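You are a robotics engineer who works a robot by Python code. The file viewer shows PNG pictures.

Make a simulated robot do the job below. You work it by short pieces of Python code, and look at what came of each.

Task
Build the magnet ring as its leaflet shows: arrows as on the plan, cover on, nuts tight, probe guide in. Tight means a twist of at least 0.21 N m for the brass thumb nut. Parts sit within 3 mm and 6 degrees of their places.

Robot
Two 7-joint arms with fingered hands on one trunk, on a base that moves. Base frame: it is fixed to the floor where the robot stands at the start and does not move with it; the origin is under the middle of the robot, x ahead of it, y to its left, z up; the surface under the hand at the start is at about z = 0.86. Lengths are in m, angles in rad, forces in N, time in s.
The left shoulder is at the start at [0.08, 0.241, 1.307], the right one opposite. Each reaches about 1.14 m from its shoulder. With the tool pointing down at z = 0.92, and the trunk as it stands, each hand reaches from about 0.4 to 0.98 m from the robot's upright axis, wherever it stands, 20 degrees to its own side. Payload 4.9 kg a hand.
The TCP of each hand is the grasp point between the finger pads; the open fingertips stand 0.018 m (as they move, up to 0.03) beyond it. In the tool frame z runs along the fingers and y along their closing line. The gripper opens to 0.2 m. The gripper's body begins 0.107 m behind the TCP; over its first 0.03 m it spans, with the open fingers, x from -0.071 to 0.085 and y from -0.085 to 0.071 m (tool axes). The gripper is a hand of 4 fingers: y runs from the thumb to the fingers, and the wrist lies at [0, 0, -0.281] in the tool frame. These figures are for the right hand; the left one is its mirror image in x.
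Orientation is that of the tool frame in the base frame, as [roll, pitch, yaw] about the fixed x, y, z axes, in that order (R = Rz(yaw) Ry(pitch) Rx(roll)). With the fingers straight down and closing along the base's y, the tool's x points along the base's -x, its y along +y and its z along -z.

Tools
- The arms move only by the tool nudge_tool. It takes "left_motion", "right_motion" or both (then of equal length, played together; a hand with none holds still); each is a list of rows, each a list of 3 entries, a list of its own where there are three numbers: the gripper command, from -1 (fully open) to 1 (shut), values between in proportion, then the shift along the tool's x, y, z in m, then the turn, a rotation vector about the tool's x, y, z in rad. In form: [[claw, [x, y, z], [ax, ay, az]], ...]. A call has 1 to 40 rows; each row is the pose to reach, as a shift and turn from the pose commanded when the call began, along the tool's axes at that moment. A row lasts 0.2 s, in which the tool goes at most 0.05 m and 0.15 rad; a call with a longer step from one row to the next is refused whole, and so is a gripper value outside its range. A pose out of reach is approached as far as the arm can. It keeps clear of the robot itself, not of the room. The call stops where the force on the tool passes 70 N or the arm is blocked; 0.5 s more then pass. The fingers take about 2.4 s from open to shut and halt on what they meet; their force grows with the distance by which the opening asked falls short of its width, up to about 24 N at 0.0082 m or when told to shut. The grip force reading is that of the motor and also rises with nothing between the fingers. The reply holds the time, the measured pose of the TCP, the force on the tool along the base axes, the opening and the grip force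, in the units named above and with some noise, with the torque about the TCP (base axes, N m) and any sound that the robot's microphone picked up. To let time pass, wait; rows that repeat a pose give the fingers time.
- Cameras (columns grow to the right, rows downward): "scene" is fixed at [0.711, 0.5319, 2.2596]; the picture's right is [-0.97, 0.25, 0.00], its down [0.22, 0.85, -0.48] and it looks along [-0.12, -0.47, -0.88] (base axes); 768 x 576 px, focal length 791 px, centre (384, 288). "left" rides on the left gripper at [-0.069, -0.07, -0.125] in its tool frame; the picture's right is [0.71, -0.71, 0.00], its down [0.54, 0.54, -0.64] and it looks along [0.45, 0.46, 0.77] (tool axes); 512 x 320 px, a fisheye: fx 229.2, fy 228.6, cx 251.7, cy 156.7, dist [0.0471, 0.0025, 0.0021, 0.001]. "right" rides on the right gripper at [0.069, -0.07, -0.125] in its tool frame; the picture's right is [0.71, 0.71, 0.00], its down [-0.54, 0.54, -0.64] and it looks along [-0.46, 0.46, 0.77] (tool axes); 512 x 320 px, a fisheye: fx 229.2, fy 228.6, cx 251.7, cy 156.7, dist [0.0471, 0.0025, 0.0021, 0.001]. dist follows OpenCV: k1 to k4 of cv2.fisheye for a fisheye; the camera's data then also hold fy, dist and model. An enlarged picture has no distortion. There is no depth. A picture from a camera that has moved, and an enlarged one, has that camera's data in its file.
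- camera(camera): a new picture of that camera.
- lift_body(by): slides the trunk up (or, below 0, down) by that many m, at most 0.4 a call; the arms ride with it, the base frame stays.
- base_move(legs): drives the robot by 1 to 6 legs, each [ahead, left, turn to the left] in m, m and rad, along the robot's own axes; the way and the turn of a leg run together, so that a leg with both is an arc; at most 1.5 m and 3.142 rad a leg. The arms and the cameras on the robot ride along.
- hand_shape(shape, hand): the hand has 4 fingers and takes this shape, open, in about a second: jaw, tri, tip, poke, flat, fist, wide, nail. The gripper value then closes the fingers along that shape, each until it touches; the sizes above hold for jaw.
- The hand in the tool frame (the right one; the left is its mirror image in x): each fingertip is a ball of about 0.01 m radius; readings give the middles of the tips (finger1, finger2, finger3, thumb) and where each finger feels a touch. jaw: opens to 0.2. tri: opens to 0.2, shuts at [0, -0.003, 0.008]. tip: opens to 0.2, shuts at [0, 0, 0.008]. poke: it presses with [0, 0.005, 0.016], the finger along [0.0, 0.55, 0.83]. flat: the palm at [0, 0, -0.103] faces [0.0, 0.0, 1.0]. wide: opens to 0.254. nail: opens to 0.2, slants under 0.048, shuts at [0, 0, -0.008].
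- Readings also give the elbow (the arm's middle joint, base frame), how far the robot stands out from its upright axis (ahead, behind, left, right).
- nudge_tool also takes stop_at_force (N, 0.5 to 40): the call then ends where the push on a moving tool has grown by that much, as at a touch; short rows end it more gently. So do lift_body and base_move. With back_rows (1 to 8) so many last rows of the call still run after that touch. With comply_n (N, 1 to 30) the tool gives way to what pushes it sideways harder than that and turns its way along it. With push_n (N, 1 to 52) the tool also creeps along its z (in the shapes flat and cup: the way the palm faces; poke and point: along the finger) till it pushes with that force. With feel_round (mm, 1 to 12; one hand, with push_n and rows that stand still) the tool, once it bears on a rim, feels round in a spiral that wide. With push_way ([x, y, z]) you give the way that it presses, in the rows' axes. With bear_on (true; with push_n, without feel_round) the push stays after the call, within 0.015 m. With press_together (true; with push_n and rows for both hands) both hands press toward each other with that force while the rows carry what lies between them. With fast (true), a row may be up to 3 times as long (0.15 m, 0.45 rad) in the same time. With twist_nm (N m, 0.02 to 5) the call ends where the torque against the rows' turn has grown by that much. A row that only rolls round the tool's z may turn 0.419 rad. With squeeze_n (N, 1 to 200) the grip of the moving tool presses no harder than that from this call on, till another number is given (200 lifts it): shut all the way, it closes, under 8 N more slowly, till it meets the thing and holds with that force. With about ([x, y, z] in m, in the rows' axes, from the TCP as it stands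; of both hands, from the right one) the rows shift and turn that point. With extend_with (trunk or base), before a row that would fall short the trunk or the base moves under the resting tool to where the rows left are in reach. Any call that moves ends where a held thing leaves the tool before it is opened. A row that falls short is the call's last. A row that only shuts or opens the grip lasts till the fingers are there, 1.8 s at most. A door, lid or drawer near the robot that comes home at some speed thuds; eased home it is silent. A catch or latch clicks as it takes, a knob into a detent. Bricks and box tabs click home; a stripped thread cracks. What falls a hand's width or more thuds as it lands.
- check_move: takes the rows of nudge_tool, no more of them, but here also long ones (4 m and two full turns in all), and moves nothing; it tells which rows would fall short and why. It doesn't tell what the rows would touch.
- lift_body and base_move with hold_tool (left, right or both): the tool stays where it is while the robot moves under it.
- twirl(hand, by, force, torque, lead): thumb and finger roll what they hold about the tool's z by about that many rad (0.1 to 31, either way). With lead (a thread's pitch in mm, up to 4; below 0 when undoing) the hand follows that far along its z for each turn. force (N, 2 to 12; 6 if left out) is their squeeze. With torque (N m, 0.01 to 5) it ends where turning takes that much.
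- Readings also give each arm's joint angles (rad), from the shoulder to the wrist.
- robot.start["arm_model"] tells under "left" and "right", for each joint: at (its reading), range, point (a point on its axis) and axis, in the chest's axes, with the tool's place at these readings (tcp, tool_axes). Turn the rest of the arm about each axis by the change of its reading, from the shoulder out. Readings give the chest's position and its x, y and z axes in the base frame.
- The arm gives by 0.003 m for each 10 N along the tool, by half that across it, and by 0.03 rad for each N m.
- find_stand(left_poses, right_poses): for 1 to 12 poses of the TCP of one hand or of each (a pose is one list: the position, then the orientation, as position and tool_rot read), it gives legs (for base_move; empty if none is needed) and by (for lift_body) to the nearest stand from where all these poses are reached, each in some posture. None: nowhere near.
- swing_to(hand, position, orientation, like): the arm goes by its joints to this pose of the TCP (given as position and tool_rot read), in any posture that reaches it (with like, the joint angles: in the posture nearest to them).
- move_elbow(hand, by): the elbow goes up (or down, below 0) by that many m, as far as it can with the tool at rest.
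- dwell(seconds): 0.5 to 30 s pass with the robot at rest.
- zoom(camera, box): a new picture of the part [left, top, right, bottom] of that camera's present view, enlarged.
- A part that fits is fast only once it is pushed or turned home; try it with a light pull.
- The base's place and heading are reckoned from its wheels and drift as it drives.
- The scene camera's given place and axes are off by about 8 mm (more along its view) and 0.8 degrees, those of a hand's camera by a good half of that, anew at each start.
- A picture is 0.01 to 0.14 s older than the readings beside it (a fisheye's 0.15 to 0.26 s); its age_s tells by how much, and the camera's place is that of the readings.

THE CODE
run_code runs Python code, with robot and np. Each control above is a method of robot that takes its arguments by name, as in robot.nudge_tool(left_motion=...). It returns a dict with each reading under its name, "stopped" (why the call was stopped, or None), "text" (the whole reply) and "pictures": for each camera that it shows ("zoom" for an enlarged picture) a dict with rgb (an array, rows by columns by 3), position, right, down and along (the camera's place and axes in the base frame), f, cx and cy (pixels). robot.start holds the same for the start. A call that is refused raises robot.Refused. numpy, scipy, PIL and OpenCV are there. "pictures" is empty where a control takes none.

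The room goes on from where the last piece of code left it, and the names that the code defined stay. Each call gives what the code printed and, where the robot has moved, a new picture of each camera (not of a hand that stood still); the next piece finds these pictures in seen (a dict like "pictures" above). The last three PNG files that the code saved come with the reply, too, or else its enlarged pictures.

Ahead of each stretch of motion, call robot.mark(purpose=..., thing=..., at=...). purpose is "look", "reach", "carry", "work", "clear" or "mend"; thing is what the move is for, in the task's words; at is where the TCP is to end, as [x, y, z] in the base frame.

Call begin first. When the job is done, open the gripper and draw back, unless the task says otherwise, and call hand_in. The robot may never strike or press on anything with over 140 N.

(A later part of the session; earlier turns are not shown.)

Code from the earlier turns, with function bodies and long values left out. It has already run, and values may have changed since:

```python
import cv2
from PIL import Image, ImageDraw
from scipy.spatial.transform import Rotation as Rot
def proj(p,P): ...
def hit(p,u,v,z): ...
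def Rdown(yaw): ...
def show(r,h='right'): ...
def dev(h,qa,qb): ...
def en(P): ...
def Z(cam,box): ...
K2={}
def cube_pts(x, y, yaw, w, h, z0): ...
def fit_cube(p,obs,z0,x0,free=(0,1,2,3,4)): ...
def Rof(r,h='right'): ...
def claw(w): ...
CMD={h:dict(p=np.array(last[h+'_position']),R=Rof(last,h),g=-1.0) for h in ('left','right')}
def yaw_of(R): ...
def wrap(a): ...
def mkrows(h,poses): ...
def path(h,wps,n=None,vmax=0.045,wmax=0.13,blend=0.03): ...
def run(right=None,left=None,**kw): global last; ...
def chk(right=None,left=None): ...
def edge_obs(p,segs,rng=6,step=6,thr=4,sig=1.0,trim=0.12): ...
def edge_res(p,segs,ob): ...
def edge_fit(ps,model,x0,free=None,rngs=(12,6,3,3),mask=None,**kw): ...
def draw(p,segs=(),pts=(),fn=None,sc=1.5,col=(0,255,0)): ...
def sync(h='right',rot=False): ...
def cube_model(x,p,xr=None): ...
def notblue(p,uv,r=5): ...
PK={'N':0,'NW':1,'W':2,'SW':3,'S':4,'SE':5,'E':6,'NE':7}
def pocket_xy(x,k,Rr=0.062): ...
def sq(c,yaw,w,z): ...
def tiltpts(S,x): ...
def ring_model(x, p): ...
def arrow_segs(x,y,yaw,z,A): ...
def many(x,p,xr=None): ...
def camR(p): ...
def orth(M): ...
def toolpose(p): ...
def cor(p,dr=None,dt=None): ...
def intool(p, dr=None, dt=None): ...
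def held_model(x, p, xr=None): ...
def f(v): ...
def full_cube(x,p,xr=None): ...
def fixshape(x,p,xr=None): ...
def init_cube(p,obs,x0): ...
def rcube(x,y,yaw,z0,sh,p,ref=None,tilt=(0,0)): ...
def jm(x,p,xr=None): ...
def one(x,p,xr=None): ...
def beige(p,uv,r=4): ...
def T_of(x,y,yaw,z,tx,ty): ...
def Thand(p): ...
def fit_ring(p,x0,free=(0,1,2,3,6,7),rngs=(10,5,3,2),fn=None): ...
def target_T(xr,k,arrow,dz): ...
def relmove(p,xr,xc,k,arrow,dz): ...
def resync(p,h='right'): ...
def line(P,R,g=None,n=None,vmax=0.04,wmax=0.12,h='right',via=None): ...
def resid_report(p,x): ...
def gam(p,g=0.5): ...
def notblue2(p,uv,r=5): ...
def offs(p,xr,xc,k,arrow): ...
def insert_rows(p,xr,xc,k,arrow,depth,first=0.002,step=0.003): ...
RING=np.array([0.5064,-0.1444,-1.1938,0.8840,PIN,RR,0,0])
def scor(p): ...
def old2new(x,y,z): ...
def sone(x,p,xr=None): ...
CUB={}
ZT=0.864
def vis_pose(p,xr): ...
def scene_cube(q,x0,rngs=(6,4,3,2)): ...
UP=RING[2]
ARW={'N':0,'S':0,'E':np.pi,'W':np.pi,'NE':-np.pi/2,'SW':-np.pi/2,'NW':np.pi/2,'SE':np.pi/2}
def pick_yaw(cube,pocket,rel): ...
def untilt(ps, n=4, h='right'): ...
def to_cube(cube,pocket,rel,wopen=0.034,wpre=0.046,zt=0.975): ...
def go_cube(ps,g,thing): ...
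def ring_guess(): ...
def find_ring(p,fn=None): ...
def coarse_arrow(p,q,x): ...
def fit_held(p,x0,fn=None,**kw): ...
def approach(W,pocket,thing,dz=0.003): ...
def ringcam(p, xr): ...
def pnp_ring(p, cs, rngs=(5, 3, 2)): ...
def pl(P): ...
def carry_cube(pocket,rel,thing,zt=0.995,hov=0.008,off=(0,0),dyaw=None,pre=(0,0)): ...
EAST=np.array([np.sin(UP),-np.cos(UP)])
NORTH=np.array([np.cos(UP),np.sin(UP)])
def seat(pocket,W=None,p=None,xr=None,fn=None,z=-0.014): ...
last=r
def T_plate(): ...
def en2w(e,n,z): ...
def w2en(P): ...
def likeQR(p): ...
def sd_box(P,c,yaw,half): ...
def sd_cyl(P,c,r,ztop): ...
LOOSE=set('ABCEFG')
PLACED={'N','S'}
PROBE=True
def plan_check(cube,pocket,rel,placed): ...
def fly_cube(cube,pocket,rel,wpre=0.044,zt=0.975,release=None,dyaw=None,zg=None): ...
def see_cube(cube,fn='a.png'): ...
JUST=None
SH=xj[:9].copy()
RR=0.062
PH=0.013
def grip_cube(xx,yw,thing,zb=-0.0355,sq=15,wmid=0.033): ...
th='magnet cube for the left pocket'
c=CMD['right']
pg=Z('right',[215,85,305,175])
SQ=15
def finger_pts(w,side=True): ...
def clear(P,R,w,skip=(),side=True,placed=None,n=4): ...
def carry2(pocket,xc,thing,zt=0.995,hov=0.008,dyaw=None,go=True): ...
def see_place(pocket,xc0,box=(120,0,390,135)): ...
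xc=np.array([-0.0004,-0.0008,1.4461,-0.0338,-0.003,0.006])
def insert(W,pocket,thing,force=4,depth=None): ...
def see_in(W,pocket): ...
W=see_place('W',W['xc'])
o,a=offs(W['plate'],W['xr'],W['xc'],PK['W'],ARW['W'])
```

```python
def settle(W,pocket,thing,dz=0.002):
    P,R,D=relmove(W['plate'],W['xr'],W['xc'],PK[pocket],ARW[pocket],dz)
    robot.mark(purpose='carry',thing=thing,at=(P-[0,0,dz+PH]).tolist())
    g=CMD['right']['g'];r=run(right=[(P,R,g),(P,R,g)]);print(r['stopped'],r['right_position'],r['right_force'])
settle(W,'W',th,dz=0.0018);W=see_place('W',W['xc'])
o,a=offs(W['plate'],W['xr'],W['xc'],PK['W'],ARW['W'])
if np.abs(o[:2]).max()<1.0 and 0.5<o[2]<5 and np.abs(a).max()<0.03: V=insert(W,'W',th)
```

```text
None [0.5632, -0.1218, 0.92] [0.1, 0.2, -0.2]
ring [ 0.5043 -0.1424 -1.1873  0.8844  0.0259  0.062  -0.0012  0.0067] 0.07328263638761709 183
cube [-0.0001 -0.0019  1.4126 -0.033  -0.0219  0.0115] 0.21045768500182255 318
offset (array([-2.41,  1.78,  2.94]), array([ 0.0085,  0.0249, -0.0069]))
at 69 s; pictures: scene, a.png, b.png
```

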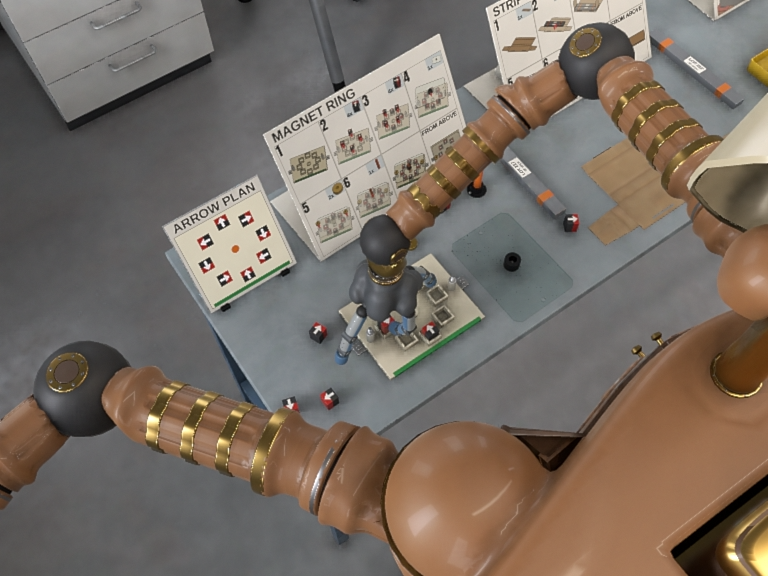

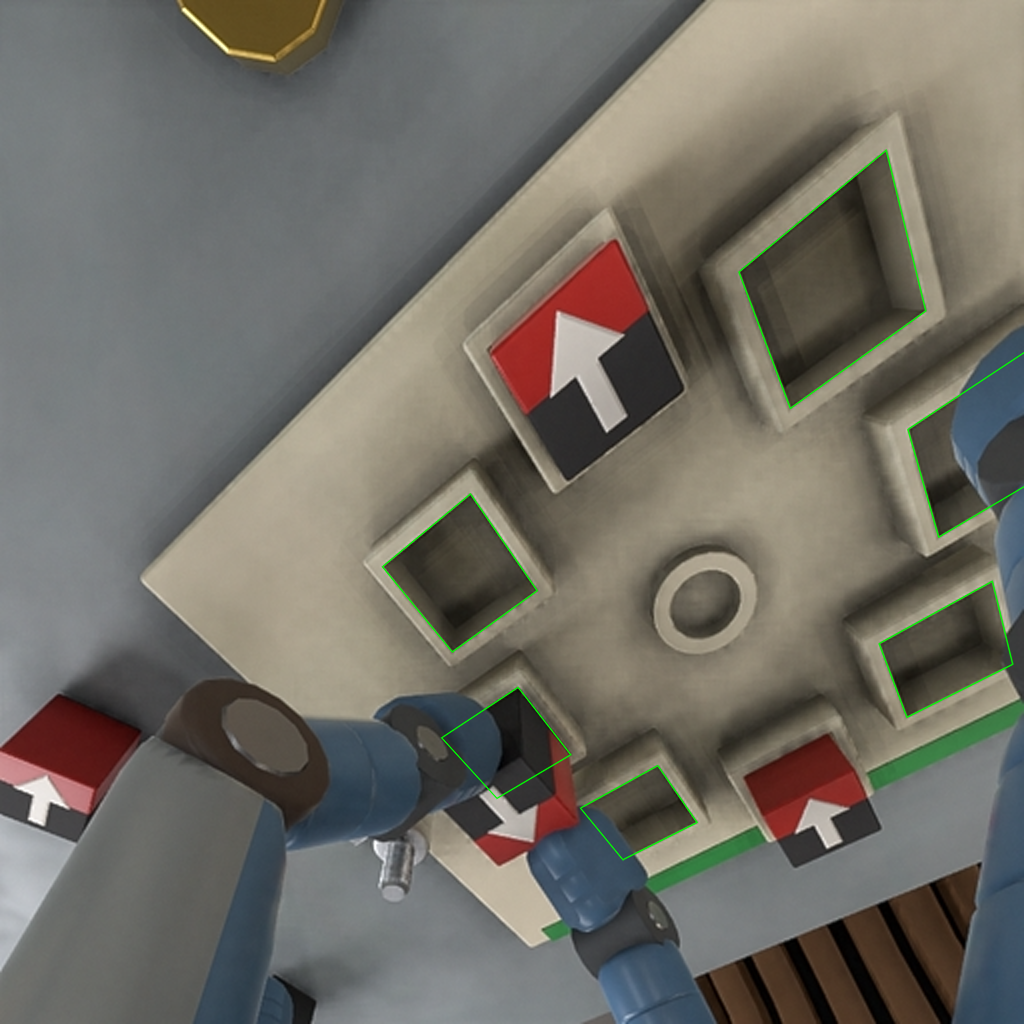

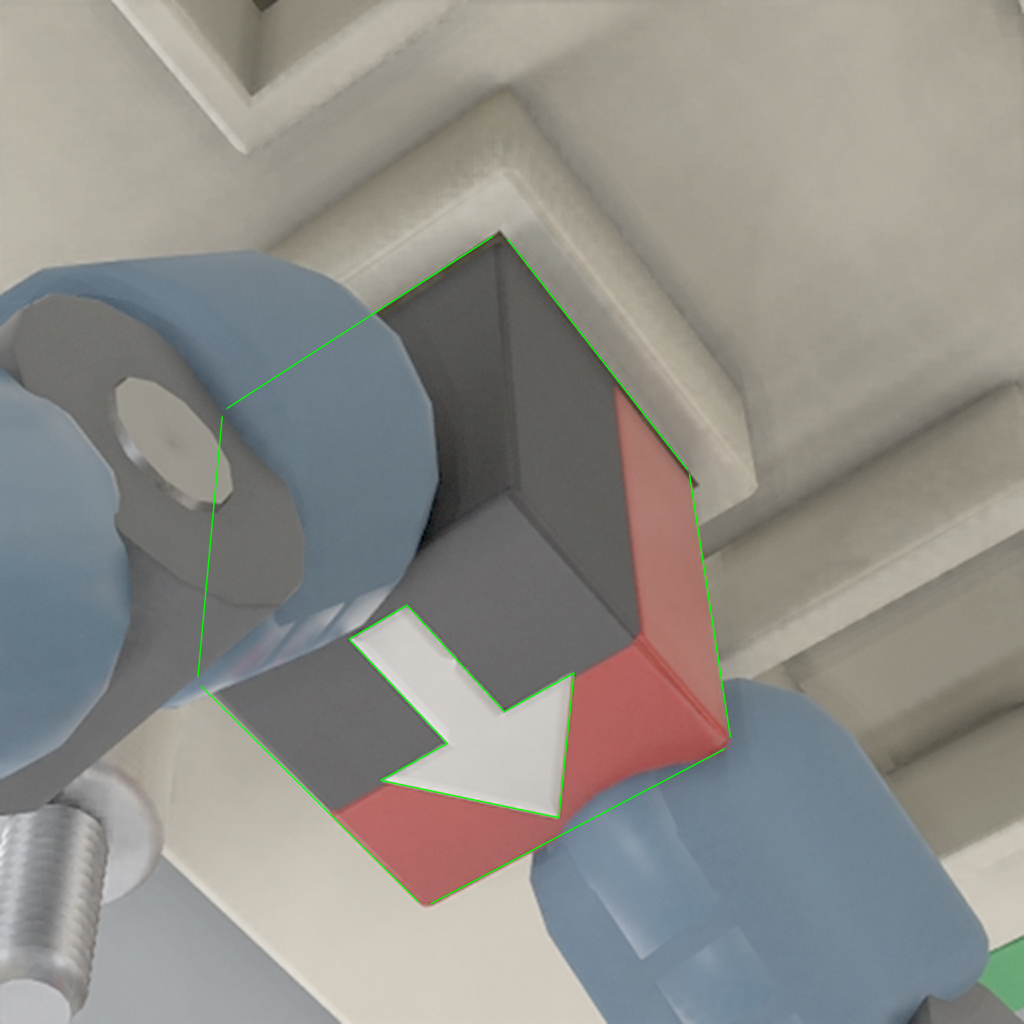

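```python
Wold=W
W={'hand':Z('right',[215,85,305,175]),'plate':Z('right',[120,0,390,135])}
W['xr'],e,n=find_ring(W['plate']);print(W['xr'],e,n,W['plate']['age_s'],toolpose(W['plate'])[0],toolpose(Wold['plate'])[0],CMD['right']['p'])
def refit(p,x0,fn=None):
    """small change from a known pose: only edges that the rim cannot be mistaken for"""
    q=gam(intool(p));x=np.array(x0,float)
    def am(x,p): return one(x,p)[-7:]
    x,e,n=edge_fit(q,am,x,free=[0,1,2],rngs=(10,5,3),mask=notblue2,step=3)
    def top(x,p,xr=None):
        xr=x if xr is None else xr
        S=one(x,p,xr);Sr=one(xr,p,xr);keep=np.maximum(Sr[:,0,2],Sr[:,1,2])>xr[3]+0.015
        P=cube_pts(0,0,x[2],SH[0],SH[1],0);Rt=Rot.from_rotvec([x[4],x[5],0]).as_matrix();c=np.array([x[0],x[1],x[3]])
        return S[keep]
    x,e,n=edge_fit(q,top,x,free=[0,1,2,4,5],rngs=(4,3,2),mask=notblue2,step=3,trim=0.05,thr=2.5)
    if fn: draw(q,one(x,q),fn=fn,sc=2)
    return x,e,n
xprev=np.array([0.0011,-0.0004,1.4175,-0.0342,0.0031,-0.0092])
W['xc'],e,n=refit(W['hand'],xprev,fn='b.png');print(W['xc'],e,n);print(offs(W['plate'],W['xr'],W['xc'],PK['W'],ARW['W']))
p=Z('right',[240,92,288,140]);Image.fromarray(gam(p,0.45)['rgb']).resize((1024,1024),Image.BICUBIC).save('c.png')
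```

```text
[ 0.5043 -0.1423 -1.1876  0.8844  0.0259  0.062  -0.0012  0.0061] 0.07630014809977306 155 0.193 [ 0.5605 -0.1203  0.92  ] [ 0.5605 -0.1203  0.92  ] [ 0.5617 -0.1231  0.9194]
[ 0.0007 -0.0006  1.4159 -0.0342 -0.0005  0.0057] 0.2166690640084294 248
(array([-0.97,  1.18,  1.75]), array([ 0.0066,  0.0027, -0.0034]))
at 69 s; pictures: b.png, c.png
```

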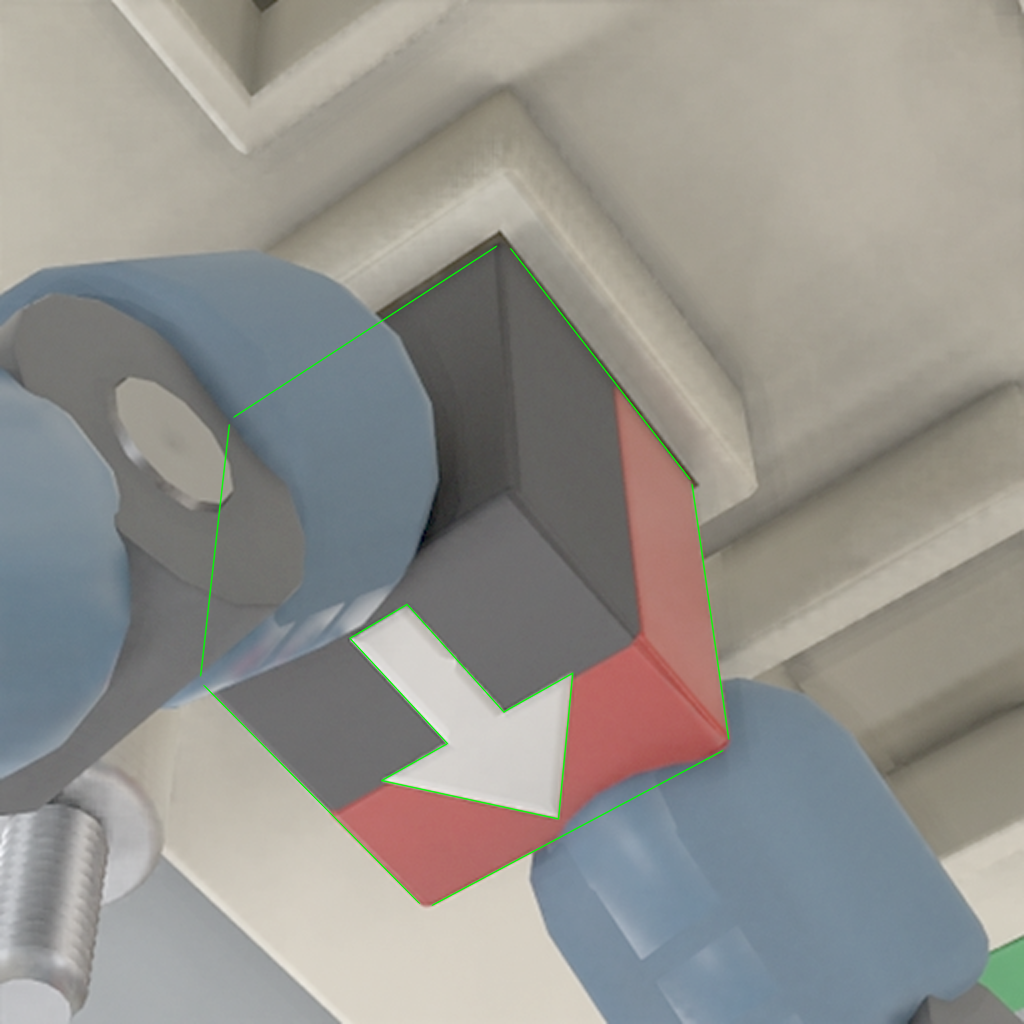

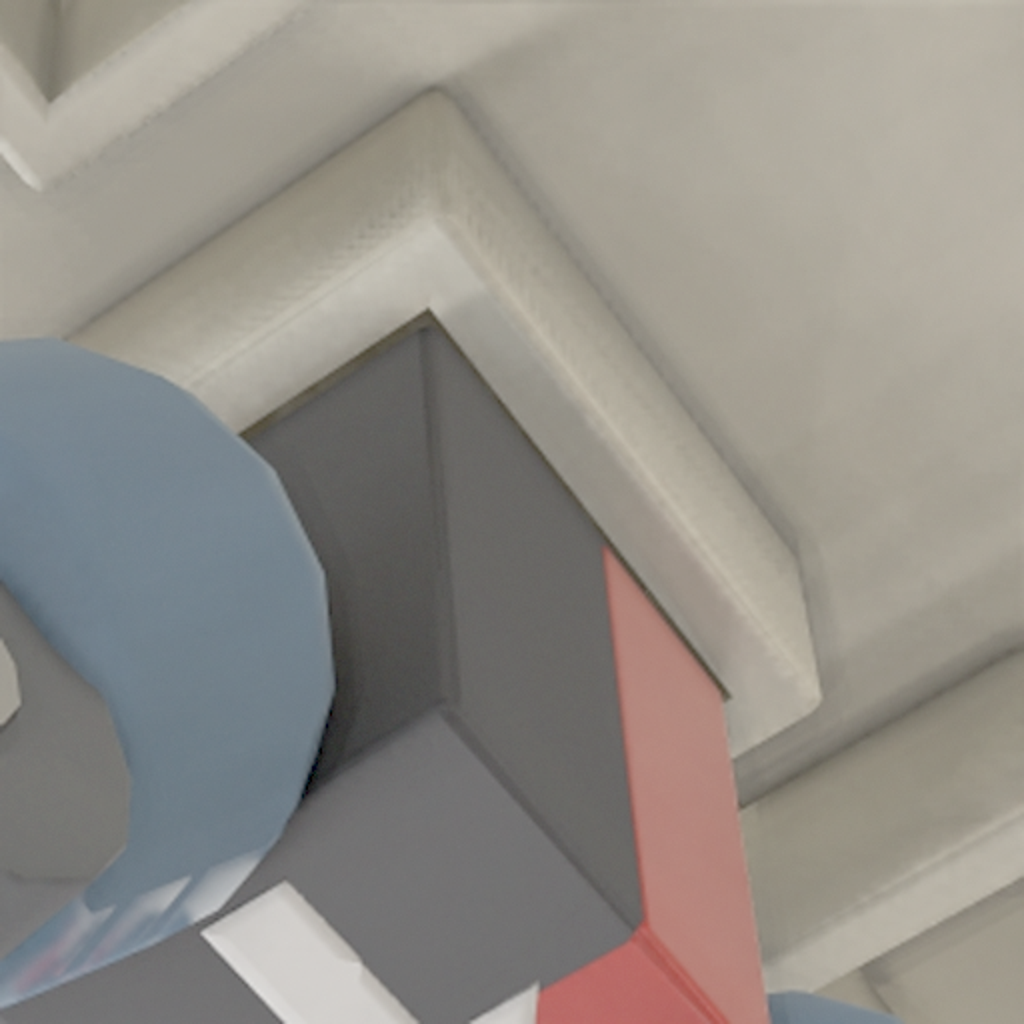

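```python
def insert(W,pocket,thing,force=4,depth=None,gain=0.75):
    o,a=offs(W['plate'],W['xr'],W['xc'],PK[pocket],ARW[pocket]);h0=o[2]/1000
    ps=insert_rows(W['plate'],W['xr'],W['xc'],PK[pocket],ARW[pocket],(PH+0.001) if depth is None else depth,first=min(0.002,h0-0.0003))
    keep=Rot.from_euler('z',UP+ARW[pocket]).apply([o[0],o[1],0])/1000*(1-gain)
    ps=[(P+keep,R,g) for P,R,g in ps]
    robot.mark(purpose='carry',thing=thing,at=ps[-1][0].tolist())
    r=run(right=ps,stop_at_force=force);show(r);print(r.get('right_touch'))
    return see_in(W,pocket)
V=insert(W,'W',th)
```

```text
t 71.2 stopped stopped in row 7 (right hand): the force on the tool changed by as much as was asked; the commanded pose now lies on the row's line, as far along as the tool got
  position [0.5623, -0.1215, 0.9055]
  tool_rot [3.139, 0.0, -2.608]
  force [0.1, -0.7, 1.3]
  moment [0.02, 0.03, -0.01]
  width 0.0231
  grip_force 14.6
  fingertips [[0.1159, 0.0004, 0.006], [-0.0007, 0.019, 0.0084], [-0.1143, -0.0006, 0.0071], [-0.0001, -0.0198, 0.0063]]
  joint angles [0.284, 1.492, -2.128, 1.805, 1.339, -1.051, -1.714]
[None, [0.0006, 0.0129, 0.0073], None, [-0.0011, -0.0129, 0.0071]]
ring [ 0.505  -0.1422 -1.1929  0.8848  0.0259  0.062   0.0028 -0.0014] 0.10149777415613874 169
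cube [ 0.0009 -0.0004  1.414  -0.0342 -0.0005  0.0057] 0.12648954560522002 137
offset (array([ -0.49,   0.75, -12.03]), array([ 0.0078, -0.0005, -0.0003]))
vis [ 0.5626 -0.1224  0.9062] cmd [ 0.5623 -0.1215  0.9055]
at 71 s; pictures: scene, right, a.png, b.png
```

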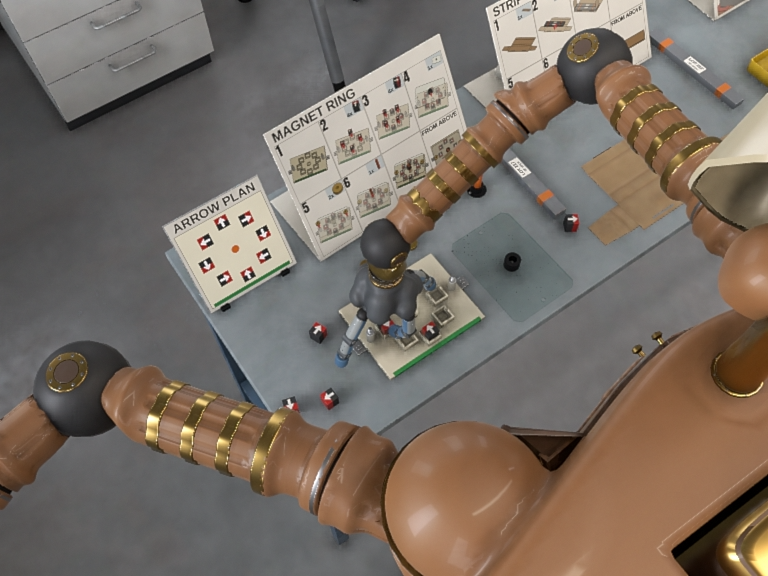

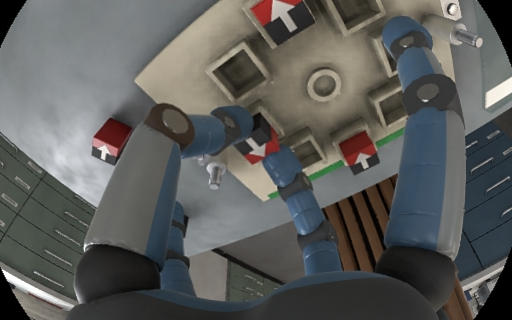

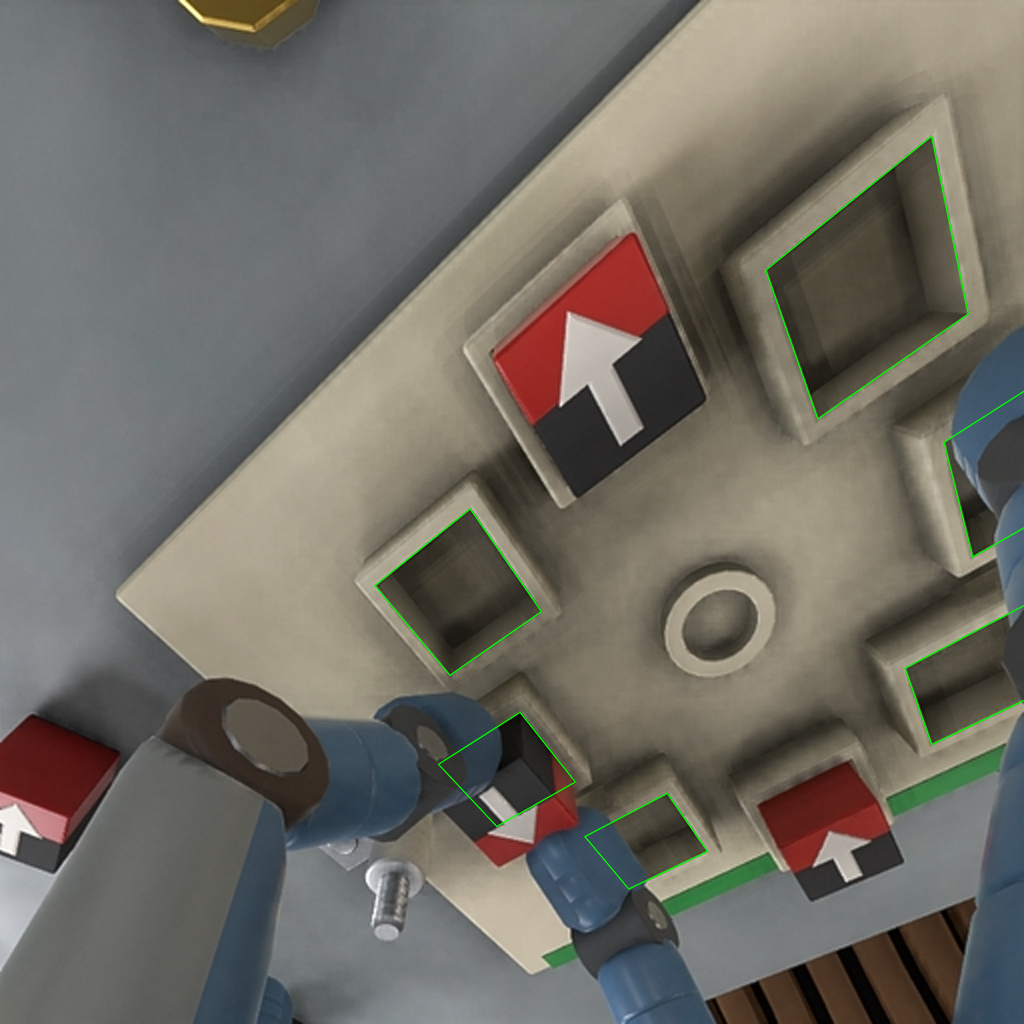

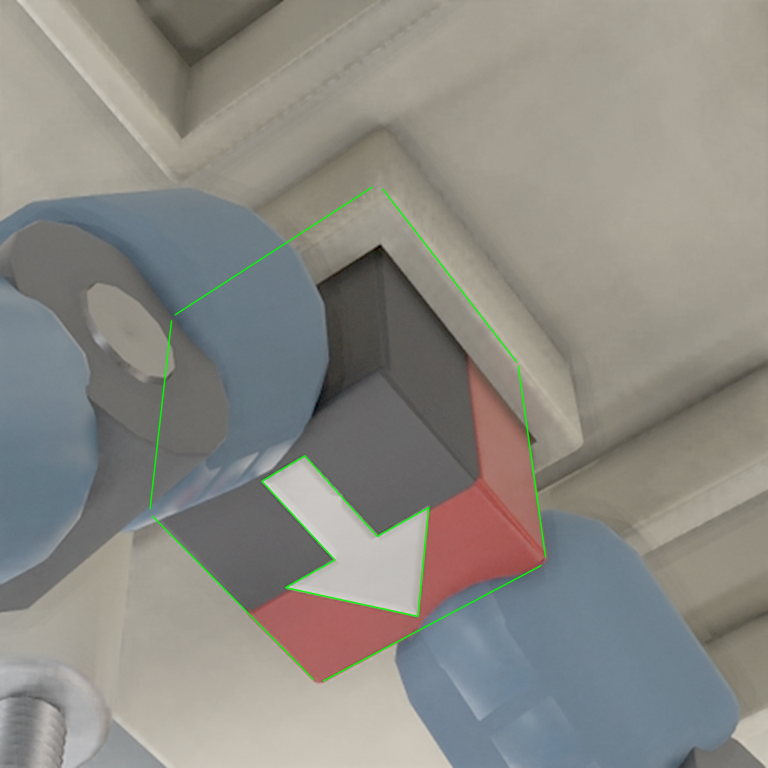

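```python
CMD['right']['p'],CMD['right']['R']=V['vis']
c=CMD['right']
robot.mark(purpose='clear',thing='magnet cube in the left pocket',at=(c['p']+[0,0,0.07]).tolist())
r=run(right=[(c['p'],c['R'],claw(0.0195))]);show(r);print(r.get('right_touch'))
```

```text
t 71.9 stopped None
  position [0.5624, -0.1216, 0.9057]
  tool_rot [3.139, 0.002, -2.608]
  force [-0.5, -0.1, 1.3]
  moment [0.01, -0.04, 0.0]
  width 0.0225
  grip_force 10.0
  fingertips [[0.1159, 0.0004, 0.006], [0.0004, 0.019, 0.0082], [-0.1143, -0.0006, 0.0071], [-0.0001, -0.0198, 0.0063]]
  joint angles [0.284, 1.492, -2.128, 1.805, 1.339, -1.051, -1.712]
[None, [0.0011, 0.0116, 0.0081], None, [-0.0009, -0.0132, 0.007]]
at 72 s; pictures: scene
```

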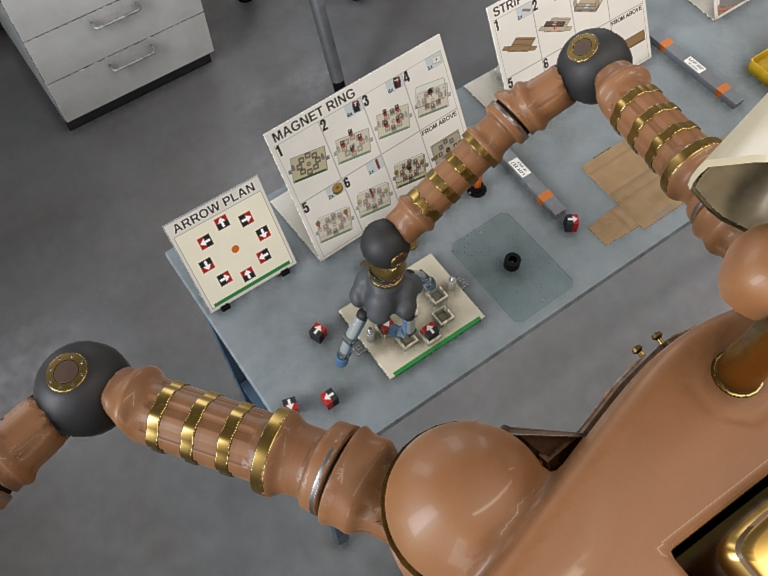

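```python
def finger_pts(w,side=True):
    t=w/2+0.009;e=t-0.020;s_=1.0 if w<0.026 else 0
    ch={'thumb':[(0,-t,-0.007),(0,-0.035-e*0.9,0.018),(0,-0.062-e*0.55,0.05),(0,-0.057,0.125)],'f2':[(0,t,-0.007),(0,0.041+e*0.9,0.014),(0,0.060+e*0.55,0.05),(0,0.057,0.125)]}
    for s,nm in ((1,'f3'),(-1,'f1')):
        ch[nm]=[(s*(0.146-0.031*s_),0,0.012-0.0185*s_),(s*(0.105-0.012*s_),0,0.068-0.01*s_),(s*0.057,0,0.125)] if side else [(s*t,0,-0.008),(s*(0.041+e*0.9),0,0.014),(s*(0.06+e*0.55),0,0.05),(s*0.057,0,0.125)]
    return {k:np.concatenate([np.linspace(a,b,25) for a,b in zip(v[:-1],v[1:])]) for k,v in ch.items()}
def Rlean(yaw,lean): return Rot.from_euler('z',yaw).as_matrix()@Rot.from_euler('y',lean).as_matrix()@Rdown(0)
GD=0.004
def grip_pose(cube,pocket,rel,lean=0,off=(0,0)):
    x=CUB[cube];R=Rlean(pick_yaw(cube,pocket,rel),lean)
    gp=np.r_[x[:2]+Rot.from_euler('z',x[2]).as_matrix()[:2,:2]@np.array(off,float),ZT+SH[1]-GD]
    return gp-R@[0,0,0.007],R
def plan_check(cube,pocket,rel,relf,placed,lean=0,off=(0,0)):
    P,R=grip_pose(cube,pocket,rel,lean,off)
    print(cube,pocket,rel,'pick rel',round(np.degrees(wrap(yaw_of(R)-UP))),'open',clear(P,R,0.042,skip=[cube],placed=placed,n=2),'shut',clear(P,R,0.022,skip=[cube],placed=placed,n=2))
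    R=Rlean(UP+np.radians(relf),lean);gp=np.r_[pocket_xy(RING,PK[pocket],RR)+Rot.from_euler('z',UP+ARW[pocket]).as_matrix()[:2,:2]@np.array(off,float),RING[3]-0.012+SH[1]-GD];P=gp-R@[0,0,0.007]
    print('     place',clear(P,R,0.022,placed=placed,skip=[cube],n=3),'opened',clear(P,R,0.032,placed=placed,skip=[cube],n=2))
def fly_cube(cube,pocket,rel,lean=0,off=(0,0),wpre=0.044,zt=0.975,release=None,dyaw=None,shift=(0,0,0)):
    c=CMD['right'];p0=c['p'].copy();g,Rg=grip_pose(cube,pocket,rel,lean,off);y=yaw_of(Rg);y0=yaw_of(c['R']);g0=c['g']
    dy=wrap(y-y0) if dyaw is None else dyaw;first=[];wps=[]
    if release is not None:
        p0=p0+shift;first=[(p0,c['R'],claw(release))]*(2 if np.any(shift) else 1);c['g']=claw(release);wps=[(np.r_[p0[:2],zt-0.015],None,None)]
    wps+=[(np.r_[p0[:2]*0.75+g[:2]*0.25,zt],y0+0.25*dy,None if release is not None else c['g']*0.65+claw(wpre)*0.35),(np.r_[p0[:2]*0.2+g[:2]*0.8,zt],y0+0.8*dy,claw(wpre)),(np.r_[g[:2],zt-0.02],y,None),(g,None,None)]
    keep=c['p'];c['p']=p0;ps=path('right',wps,blend=0.015,vmax=0.042,wmax=0.14);c['p']=keep;c['g']=g0
    t0=Rot.from_matrix(Rdown(y0).T@c['R']).as_rotvec();t1=Rot.from_matrix(Rdown(y).T@Rg).as_rotvec();n=len(ps)
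    ps=[(p,R@Rot.from_rotvec(t0+(t1-t0)*np.clip((i-2)/(n-5),0,1)).as_matrix(),gg) for i,(p,R,gg) in enumerate(ps)];ps.append(ps[-1])
    worst=min((clear(p,R,(1-gg)*0.1,skip=[cube],placed=PLACED-{JUST},n=1)[0] for p,R,gg in ps));print('rows',len(ps)+len(first),'least clearance',worst)
    return first+ps,g
def par_of(T):
    z=T[:3,2];ax=np.cross([0,0,1],z);rv=ax/max(np.linalg.norm(ax),1e-12)*np.arcsin(np.linalg.norm(ax));Rz=Rot.from_rotvec(rv).as_matrix().T@T[:3,:3]
    return np.array([T[0,3],T[1,3],np.arctan2(Rz[1,0],Rz[0,0]),T[2,3],rv[0],rv[1]])
def Tcmd():
    c=CMD['right'];T=np.eye(4);T[:3,:3]=c['R']@Rdown(0).T;T[:3,3]=c['p'];return T
def coarse_arrow(p,q,x):
    raw=p['rgb'].astype(float);best=None;x=np.r_[x,0,0][:6]
    for dyaw in (-0.12,-0.06,0,0.06,0.12):
        y=x.copy();y[2]+=dyaw;A3=one(y,q)[-7:,0];A=proj(q,A3);t=np.zeros(raw.shape[:2],np.uint8);cv2.fillPoly(t,[A.astype(np.int32)],1)
        ring=cv2.dilate(t,np.ones((13,13)))-t;k=t/t.sum()-ring/ring.sum();ys,xs=np.nonzero(t+ring);k=k[ys.min():ys.max()+1,xs.min():xs.max()+1].astype(np.float32)
        sc=cv2.matchTemplate(raw.min(2).astype(np.float32),k,cv2.TM_CCORR);_,mx,_,loc=cv2.minMaxLoc(sc);sh=np.array(loc)-[xs.min(),ys.min()]
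        if best is None or mx>best[0]:
            zt=A3[:,2].mean();d=hit(q,*(A.mean(0)+sh),zt)-hit(q,*A.mean(0),zt);y[:2]+=d[:2];best=(mx,y)
    return best[1]
def see_cube(cube,fn='a.png'):
    p=Z('right',[215,85,305,175]);x=CUB[cube];xe=par_of(np.linalg.inv(Tcmd())@T_of(x[0],x[1],x[2],ZT,0,0))
    q=gam(intool(p));x0=coarse_arrow(p,q,xe)
    def am(x,p): return one(x,p)[-7:]
    x0,e,n=edge_fit(q,am,x0,free=[0,1,2,3],rngs=(8,4,3),mask=notblue2,step=3)
    xx,e,n=edge_fit(q,one,x0,free=[0,1,2,3],rngs=(10,5,3),mask=notblue2,step=3,trim=0.05,thr=2.5)
    draw(q,one(xx,q),fn=fn);print('expected',xe,'seen',xx,e,n);return xx,xe
def grip_cube(xx,xe,thing,sq=15,wmid=0.033):
    c=CMD['right'];Rh=c['R']@Rdown(0).T
    dy=wrap(xx[2]-xe[2]);P=c['p']+Rh@(xx-xe)[[0,1,3]];R=Rot.from_euler('z',dy).as_matrix()@c['R']
    robot.mark(purpose='reach',thing=thing,at=P.tolist())
    r=run(right=[((P+c['p'])/2,R,c['g']),(P,R,claw(wmid)),(P,R,claw(wmid)),(P,R,1.0),(P,R,1.0)],squeeze_n=sq)
    print('grip',r['t'],r['stopped'],r['right_width'],r['right_grip_force'],r['right_force'],r.get('right_touch'),r['right_fingertips'])
    t=r.get('right_touch') or [None]*4
    return t[1] is not None and t[3] is not None and 0.018<r['right_width']<0.029 and r['right_grip_force']>0.6*sq
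PLACED={'N','S','W'};JUST='W';ZT=0.8635
plan_check('G','E',-70,-77,PLACED,lean=0.07)
ps,g=fly_cube('G','E',-70,lean=0.07,release=0.036,zt=0.98)
print(chk(right=ps))
```

```text
G E -70 pick rel -12 open [(9.8, 'f3', 'bar'), (17.4, 'f2', 'table')] shut [(-5.6, 'f3', 'bar'), (9.8, 'f3', 'table')]
     place [(2.0, 'f1', 'W'), (17.9, 'thumb', 'stud1'), (18.3, 'f3', 'table')] opened [(19.7, 'thumb', 'stud1'), (20.7, 'f1', 'W')]
rows 25 least clearance (9.8, 'f3', 'bar')
every row is in reach
right fingertips at the last pose, as now bent (base frame): [[0.112, -0.15, 0.897], [0.15, -0.261, 0.887], [0.15, -0.378, 0.88], [0.111, -0.268, 0.888]]
at 72 s; pictures: scene
```

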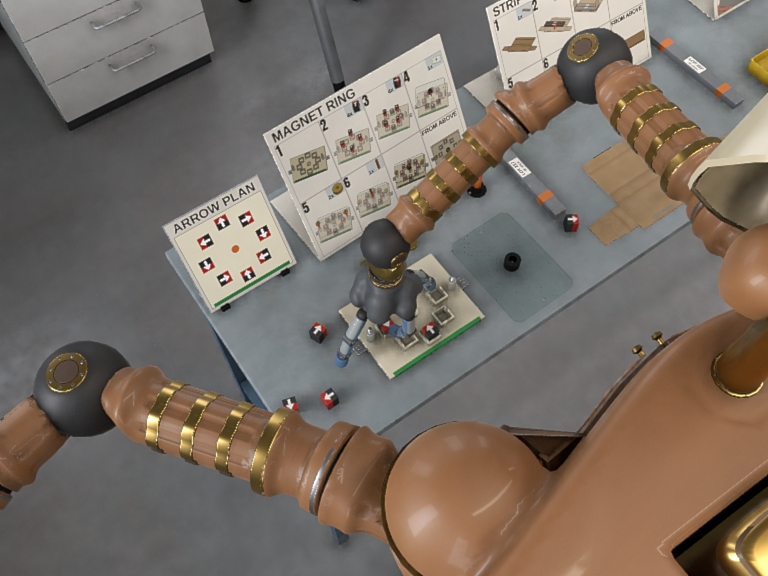

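```python
print([w2en(hit(scor(K2['s_G']),u,v,z)) for u,v,z in ((266,267,0.8635),(330,233,0.8635),(271,237,0.882),(337,202,0.882),(152,0,0.882))])
for rel,relf,lean in ((-76,-81,0.09),(-78,-82,0.1),(-104,-99,0.09),(-108,-102,0.07)): plan_check('G','E',rel,relf,PLACED,lean=lean)
for rel,relf,lean in ((-70,-77,0.07),(-110,-103,0.07),(-110,-103,0.09)): plan_check('A','E',rel,relf,PLACED,lean=lean)
ax=['N','S','E','W']
for a in (('G','NW',-18,-12),('G','NW',108,102),('G','SE',108,102),('G','SE',162,168),('G','SW',18,12),('G','SW',72,78),('G','NE',-108,-102)): plan_check(*a,ax)
```

```text
[array([0.3805, 0.0076, 0.8635]), array([0.4085, 0.0054, 0.8635]), array([0.3794, 0.0087, 0.882 ]), array([0.4081, 0.0065, 0.882 ]), array([0.4121, 0.1115, 0.882 ])]
G E -76 pick rel -18 open [(16.8, 'f2', 'bar'), (17.4, 'f2', 'table')] shut [(5.7, 'f3', 'bar'), (7.5, 'f3', 'table')]
     place [(-2.9, 'f1', 'W'), (16.0, 'f3', 'table'), (19.2, 'thumb', 'stud1')] opened [(16.7, 'f1', 'stud-1'), (18.7, 'f1', 'W')]
G E -78 pick rel -20 open [(15.8, 'f2', 'bar'), (17.4, 'f2', 'table')] shut [(6.4, 'f3', 'table'), (9.3, 'f3', 'bar')]
     place [(-2.9, 'f1', 'W'), (14.9, 'f3', 'table'), (19.5, 'thumb', 'stud1')] opened [(15.7, 'f1', 'stud-1'), (19.4, 'f1', 'W')]
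G E -104 pick rel -46 open [(3.6, 'f2', 'bar'), (17.4, 'f2', 'table')] shut [(7.5, 'f3', 'table'), (8.0, 'f2', 'bar')]
     place [(-2.9, 'f1', 'W'), (16.0, 'f3', 'table'), (19.2, 'f2', 'stud1')] opened [(6.6, 'f3', 'knob'), (16.7, 'f1', 'stud-1')]
G E -108 pick rel -50 open [(2.0, 'f2', 'bar'), (17.4, 'f2', 'table')] shut [(7.1, 'f2', 'bar'), (9.8, 'f3', 'table')]
     place [(0.2, 'f1', 'W'), (18.2, 'f2', 'stud1'), (18.3, 'f3', 'table')] opened [(10.0, 'f3', 'knob'), (19.4, 'f1', 'W')]
A E -70 pick rel -87 open [(17.4, 'f2', 'table'), (17.4, 'thumb', 'table')] shut [(9.8, 'f3', 'table'), (17.4, 'f2', 'table')]
     place [(2.0, 'f1', 'W'), (17.9, 'thumb', 'stud1'), (18.3, 'f3', 'table')] opened [(19.7, 'thumb', 'stud1'), (20.7, 'f1', 'W')]
A E -110 pick rel -127 open [(17.4, 'f2', 'table'), (17.4, 'thumb', 'table')] shut [(9.8, 'f3', 'table'), (15.0, 'f3', 'cubeC')]
     place [(2.0, 'f1', 'W'), (17.9, 'f2', 'stud1'), (18.3, 'f3', 'table')] opened [(10.7, 'f3', 'knob'), (19.7, 'f2', 'stud1')]
A E -110 pick rel -127 open [(17.4, 'f2', 'table'), (17.4, 'thumb', 'table')] shut [(7.5, 'f3', 'table'), (14.7, 'f3', 'cubeC')]
     place [(3.0, 'f1', 'W'), (16.0, 'f3', 'table'), (17.9, 'f2', 'stud1')] opened [(8.5, 'f3', 'knob'), (19.7, 'f2', 'stud1')]
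G NW -18 pick rel 130 open [(2.0, 'thumb', 'bar'), (17.4, 'f2', 'table')] shut [(7.7, 'thumb', 'bar'), (17.4, 'f2', 'table')]
     place [(1.4, 'thumb', 'N'), (23.1, 'f2', 'W'), (24.7, 'thumb', 'W')] opened [(-0.1, 'thumb', 'N'), (24.1, 'f2', 'W')]
G NW 108 pick rel -104 open [(-2.6, 'f2', 'bar'), (17.4, 'f2', 'table')] shut [(3.8, 'f2', 'bar'), (17.4, 'f2', 'table')]
     place [(0.5, 'f2', 'W'), (23.1, 'thumb', 'N'), (24.7, 'f2', 'N')] opened [(-0.3, 'f2', 'W'), (24.1, 'thumb', 'N')]
G SE 108 pick rel -104 open [(-2.6, 'f2', 'bar'), (17.4, 'f2', 'table')] shut [(3.8, 'f2', 'bar'), (17.4, 'f2', 'table')]
     place [(1.4, 'thumb', 'E'), (23.1, 'f2', 'S'), (24.7, 'thumb', 'S')] opened [(-0.1, 'thumb', 'E'), (24.1, 'f2', 'S')]
G SE 162 pick rel -50 open [(2.0, 'f2', 'bar'), (17.4, 'f2', 'table')] shut [(7.3, 'f2', 'bar'), (17.4, 'f2', 'table')]
     place [(1.4, 'thumb', 'S'), (23.1, 'f2', 'E'), (24.7, 'thumb', 'E')] opened [(-0.1, 'thumb', 'S'), (24.1, 'f2', 'E')]
G SW 18 pick rel -14 open [(17.4, 'f2', 'table'), (17.4, 'thumb', 'table')] shut [(1.7, 'f3', 'bar'), (17.4, 'f2', 'table')]
     place [(1.4, 'thumb', 'S'), (23.1, 'f2', 'W'), (24.7, 'thumb', 'W')] opened [(-0.1, 'thumb', 'S'), (24.1, 'f2', 'W')]
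G SW 72 pick rel 40 open [(5.2, 'thumb', 'bar'), (17.4, 'f2', 'table')] shut [(10.0, 'thumb', 'bar'), (17.4, 'f2', 'table')]
     place [(1.4, 'thumb', 'W'), (23.1, 'f2', 'S'), (24.7, 'thumb', 'S')] opened [(-0.1, 'thumb', 'W'), (24.1, 'f2', 'S')]
G NE -108 pick rel -140 open [(5.2, 'f2', 'bar'), (17.4, 'f2', 'table')] shut [(9.7, 'f2', 'bar'), (17.4, 'f2', 'table')]
     place [(1.4, 'thumb', 'E'), (23.1, 'f2', 'N'), (24.7, 'thumb', 'N')] opened [(-0.1, 'thumb', 'E'), (24.1, 'f2', 'N')]
at 72 s; pictures: none, as the robot has not moved
```

```python
plan_check('E','E',-110,-103,PLACED,lean=0.085)
ps,g=fly_cube('E','E',-110,lean=0.085,release=0.036,zt=0.975)
t=chk(right=ps);print(t)
th='magnet cube for the right pocket'
if t.startswith('every'):
    go_cube(ps,g,th);JUST=None
    xx,xe=see_cube('E')
```

```text
E E -110 pick rel 2 open [(16.9, 'f3', 'plan'), (17.4, 'f2', 'table')] shut [(8.1, 'f3', 'table'), (17.4, 'f2', 'table')]
     place [(2.7, 'f1', 'W'), (16.6, 'f3', 'table'), (17.9, 'f2', 'stud1')] opened [(9.0, 'f3', 'knob'), (19.7, 'f2', 'stud1')]
rows 22 least clearance (12.4, 'f1', 'stud1')
every row is in reach
right fingertips at the last pose, as now bent (base frame): [[0.65, -0.034, 0.902], [0.713, -0.133, 0.89], [0.741, -0.245, 0.881], [0.677, -0.148, 0.891]]
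t 77.3 stopped None
  position [0.6958, -0.1415, 0.8964]
  tool_rot [3.141, -0.084, 1.98]
  force [-0.7, 0.5, 0.3]
  moment [0.01, 0.01, 0.04]
  width 0.0452
  grip_force 0.0
  fingertips [[0.1459, -0.0001, -0.0132], [0.0001, 0.0322, 0.0082], [-0.1457, -0.0001, -0.013], [0.0, -0.03, 0.0076]]
  joint angles [0.031, 1.372, -1.967, 1.333, 1.543, -1.164, -0.29]
expected [ 0.0023  0.     -1.2217 -0.0343  0.     -0.085 ] seen [ 0.0038  0.0003 -1.2223 -0.0359  0.     -0.085 ] 0.16088321001144135 400
at 77 s; pictures: scene, right, a.png
```

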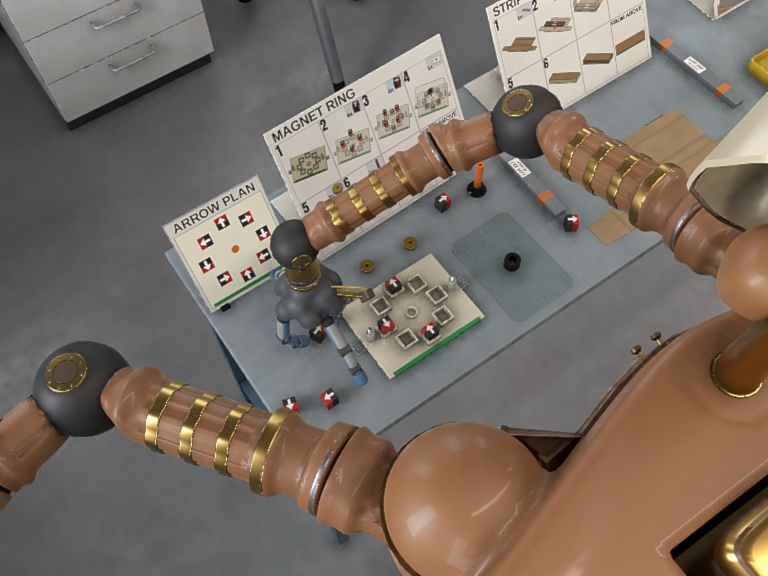

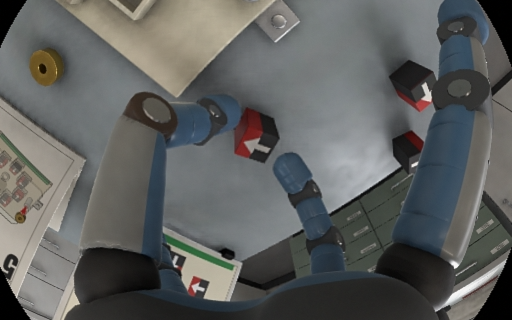

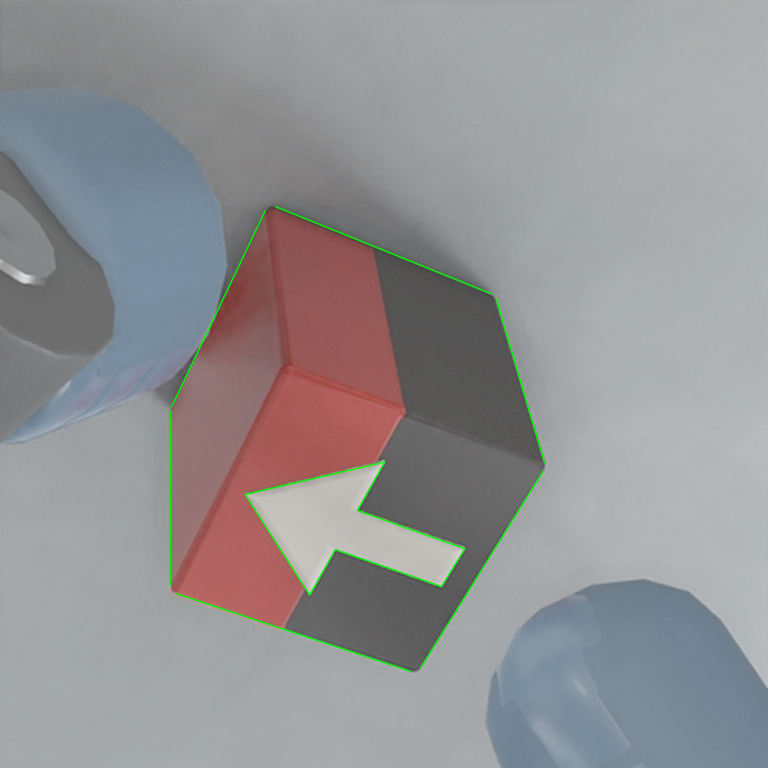

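```python
def fit_held(p,x0,fn=None,**kw):
    q=gam(intool(p));best=None;x0=np.array(x0,float)
    for d in (-0.2,0,0.2):
        y=x0.copy();y[2]+=d;y=coarse_arrow(p,q,y)
        def am(x,p): return one(x,p)[-7:]
        y,e,n=edge_fit(q,am,y,free=[0,1,2],rngs=(8,4,3),mask=notblue2,step=3)
        if best is None or n/(1+e)>best[0]: best=(n/(1+e),y)
    x,e,n=edge_fit(q,am,best[1],free=[0,1,2,3],rngs=(3,),mask=notblue2,step=3)
    top=np.array([x[0],x[1],x[3]])+Rot.from_rotvec([x[4],x[5],0]).apply([0,0,SH[1]]);best=None
    for tx in x0[4]+np.array([-0.06,-0.03,0,0.03,0.06]):
        for ty in x0[5]+np.array([-0.09,-0.06,-0.03,0,0.03,0.06,0.09]):
            b=top-Rot.from_rotvec([tx,ty,0]).apply([0,0,SH[1]]);y=np.array([b[0],b[1],x[2],b[2],tx,ty])
            S=one(y,q);ob=[o for o in edge_obs(q,S[:-7],3,step=3,thr=4,trim=0.05) if notblue2(q,o[2])]
            if best is None or len(ob)>best[0]: best=(len(ob),y)
    x,e,n=edge_fit(q,one,best[1],rngs=(5,4,3,2),mask=notblue2,step=3,trim=0.05,thr=2.5)
    if fn: draw(q,one(x,q),fn=fn,sc=2)
    return x,e,n
ok=grip_cube(xx,xe,th);print(ok)
pg=Z('right',[215,85,305,175]);xc,e,n=fit_held(pg,xe,fn='b.png');print(xc,e,n)
LOOSE.discard('E');ps=carry2('E',xc,th,go=False)
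```

```text
grip 79.6 None 0.0253 14.6 [-0.7, -0.6, -0.3] [None, [-0.0035, 0.0129, 0.0064], None, [0.0008, -0.013, 0.0067]] [[0.1276, -0.0001, -0.0002], [-0.0005, 0.0199, 0.0064], [-0.1292, -0.0006, -0.0012], [-0.0002, -0.0195, 0.0072]]
True
[ 0.0027  0.0004 -1.3737 -0.0321  0.0117 -0.084 ] 0.0971825561792814 306
place rel -101.3 clear [(-1.6, 'f1', 'W'), (13.6, 'f3', 'table'), (19.0, 'f2', 'stud1'), (22.6, 'f2', 'table')] opened [(6.2, 'f3', 'knob'), (17.7, 'f1', 'W')]
rows 24 least (9.7, 'f3', 'table')
at 80 s; pictures: scene, right, b.png
```

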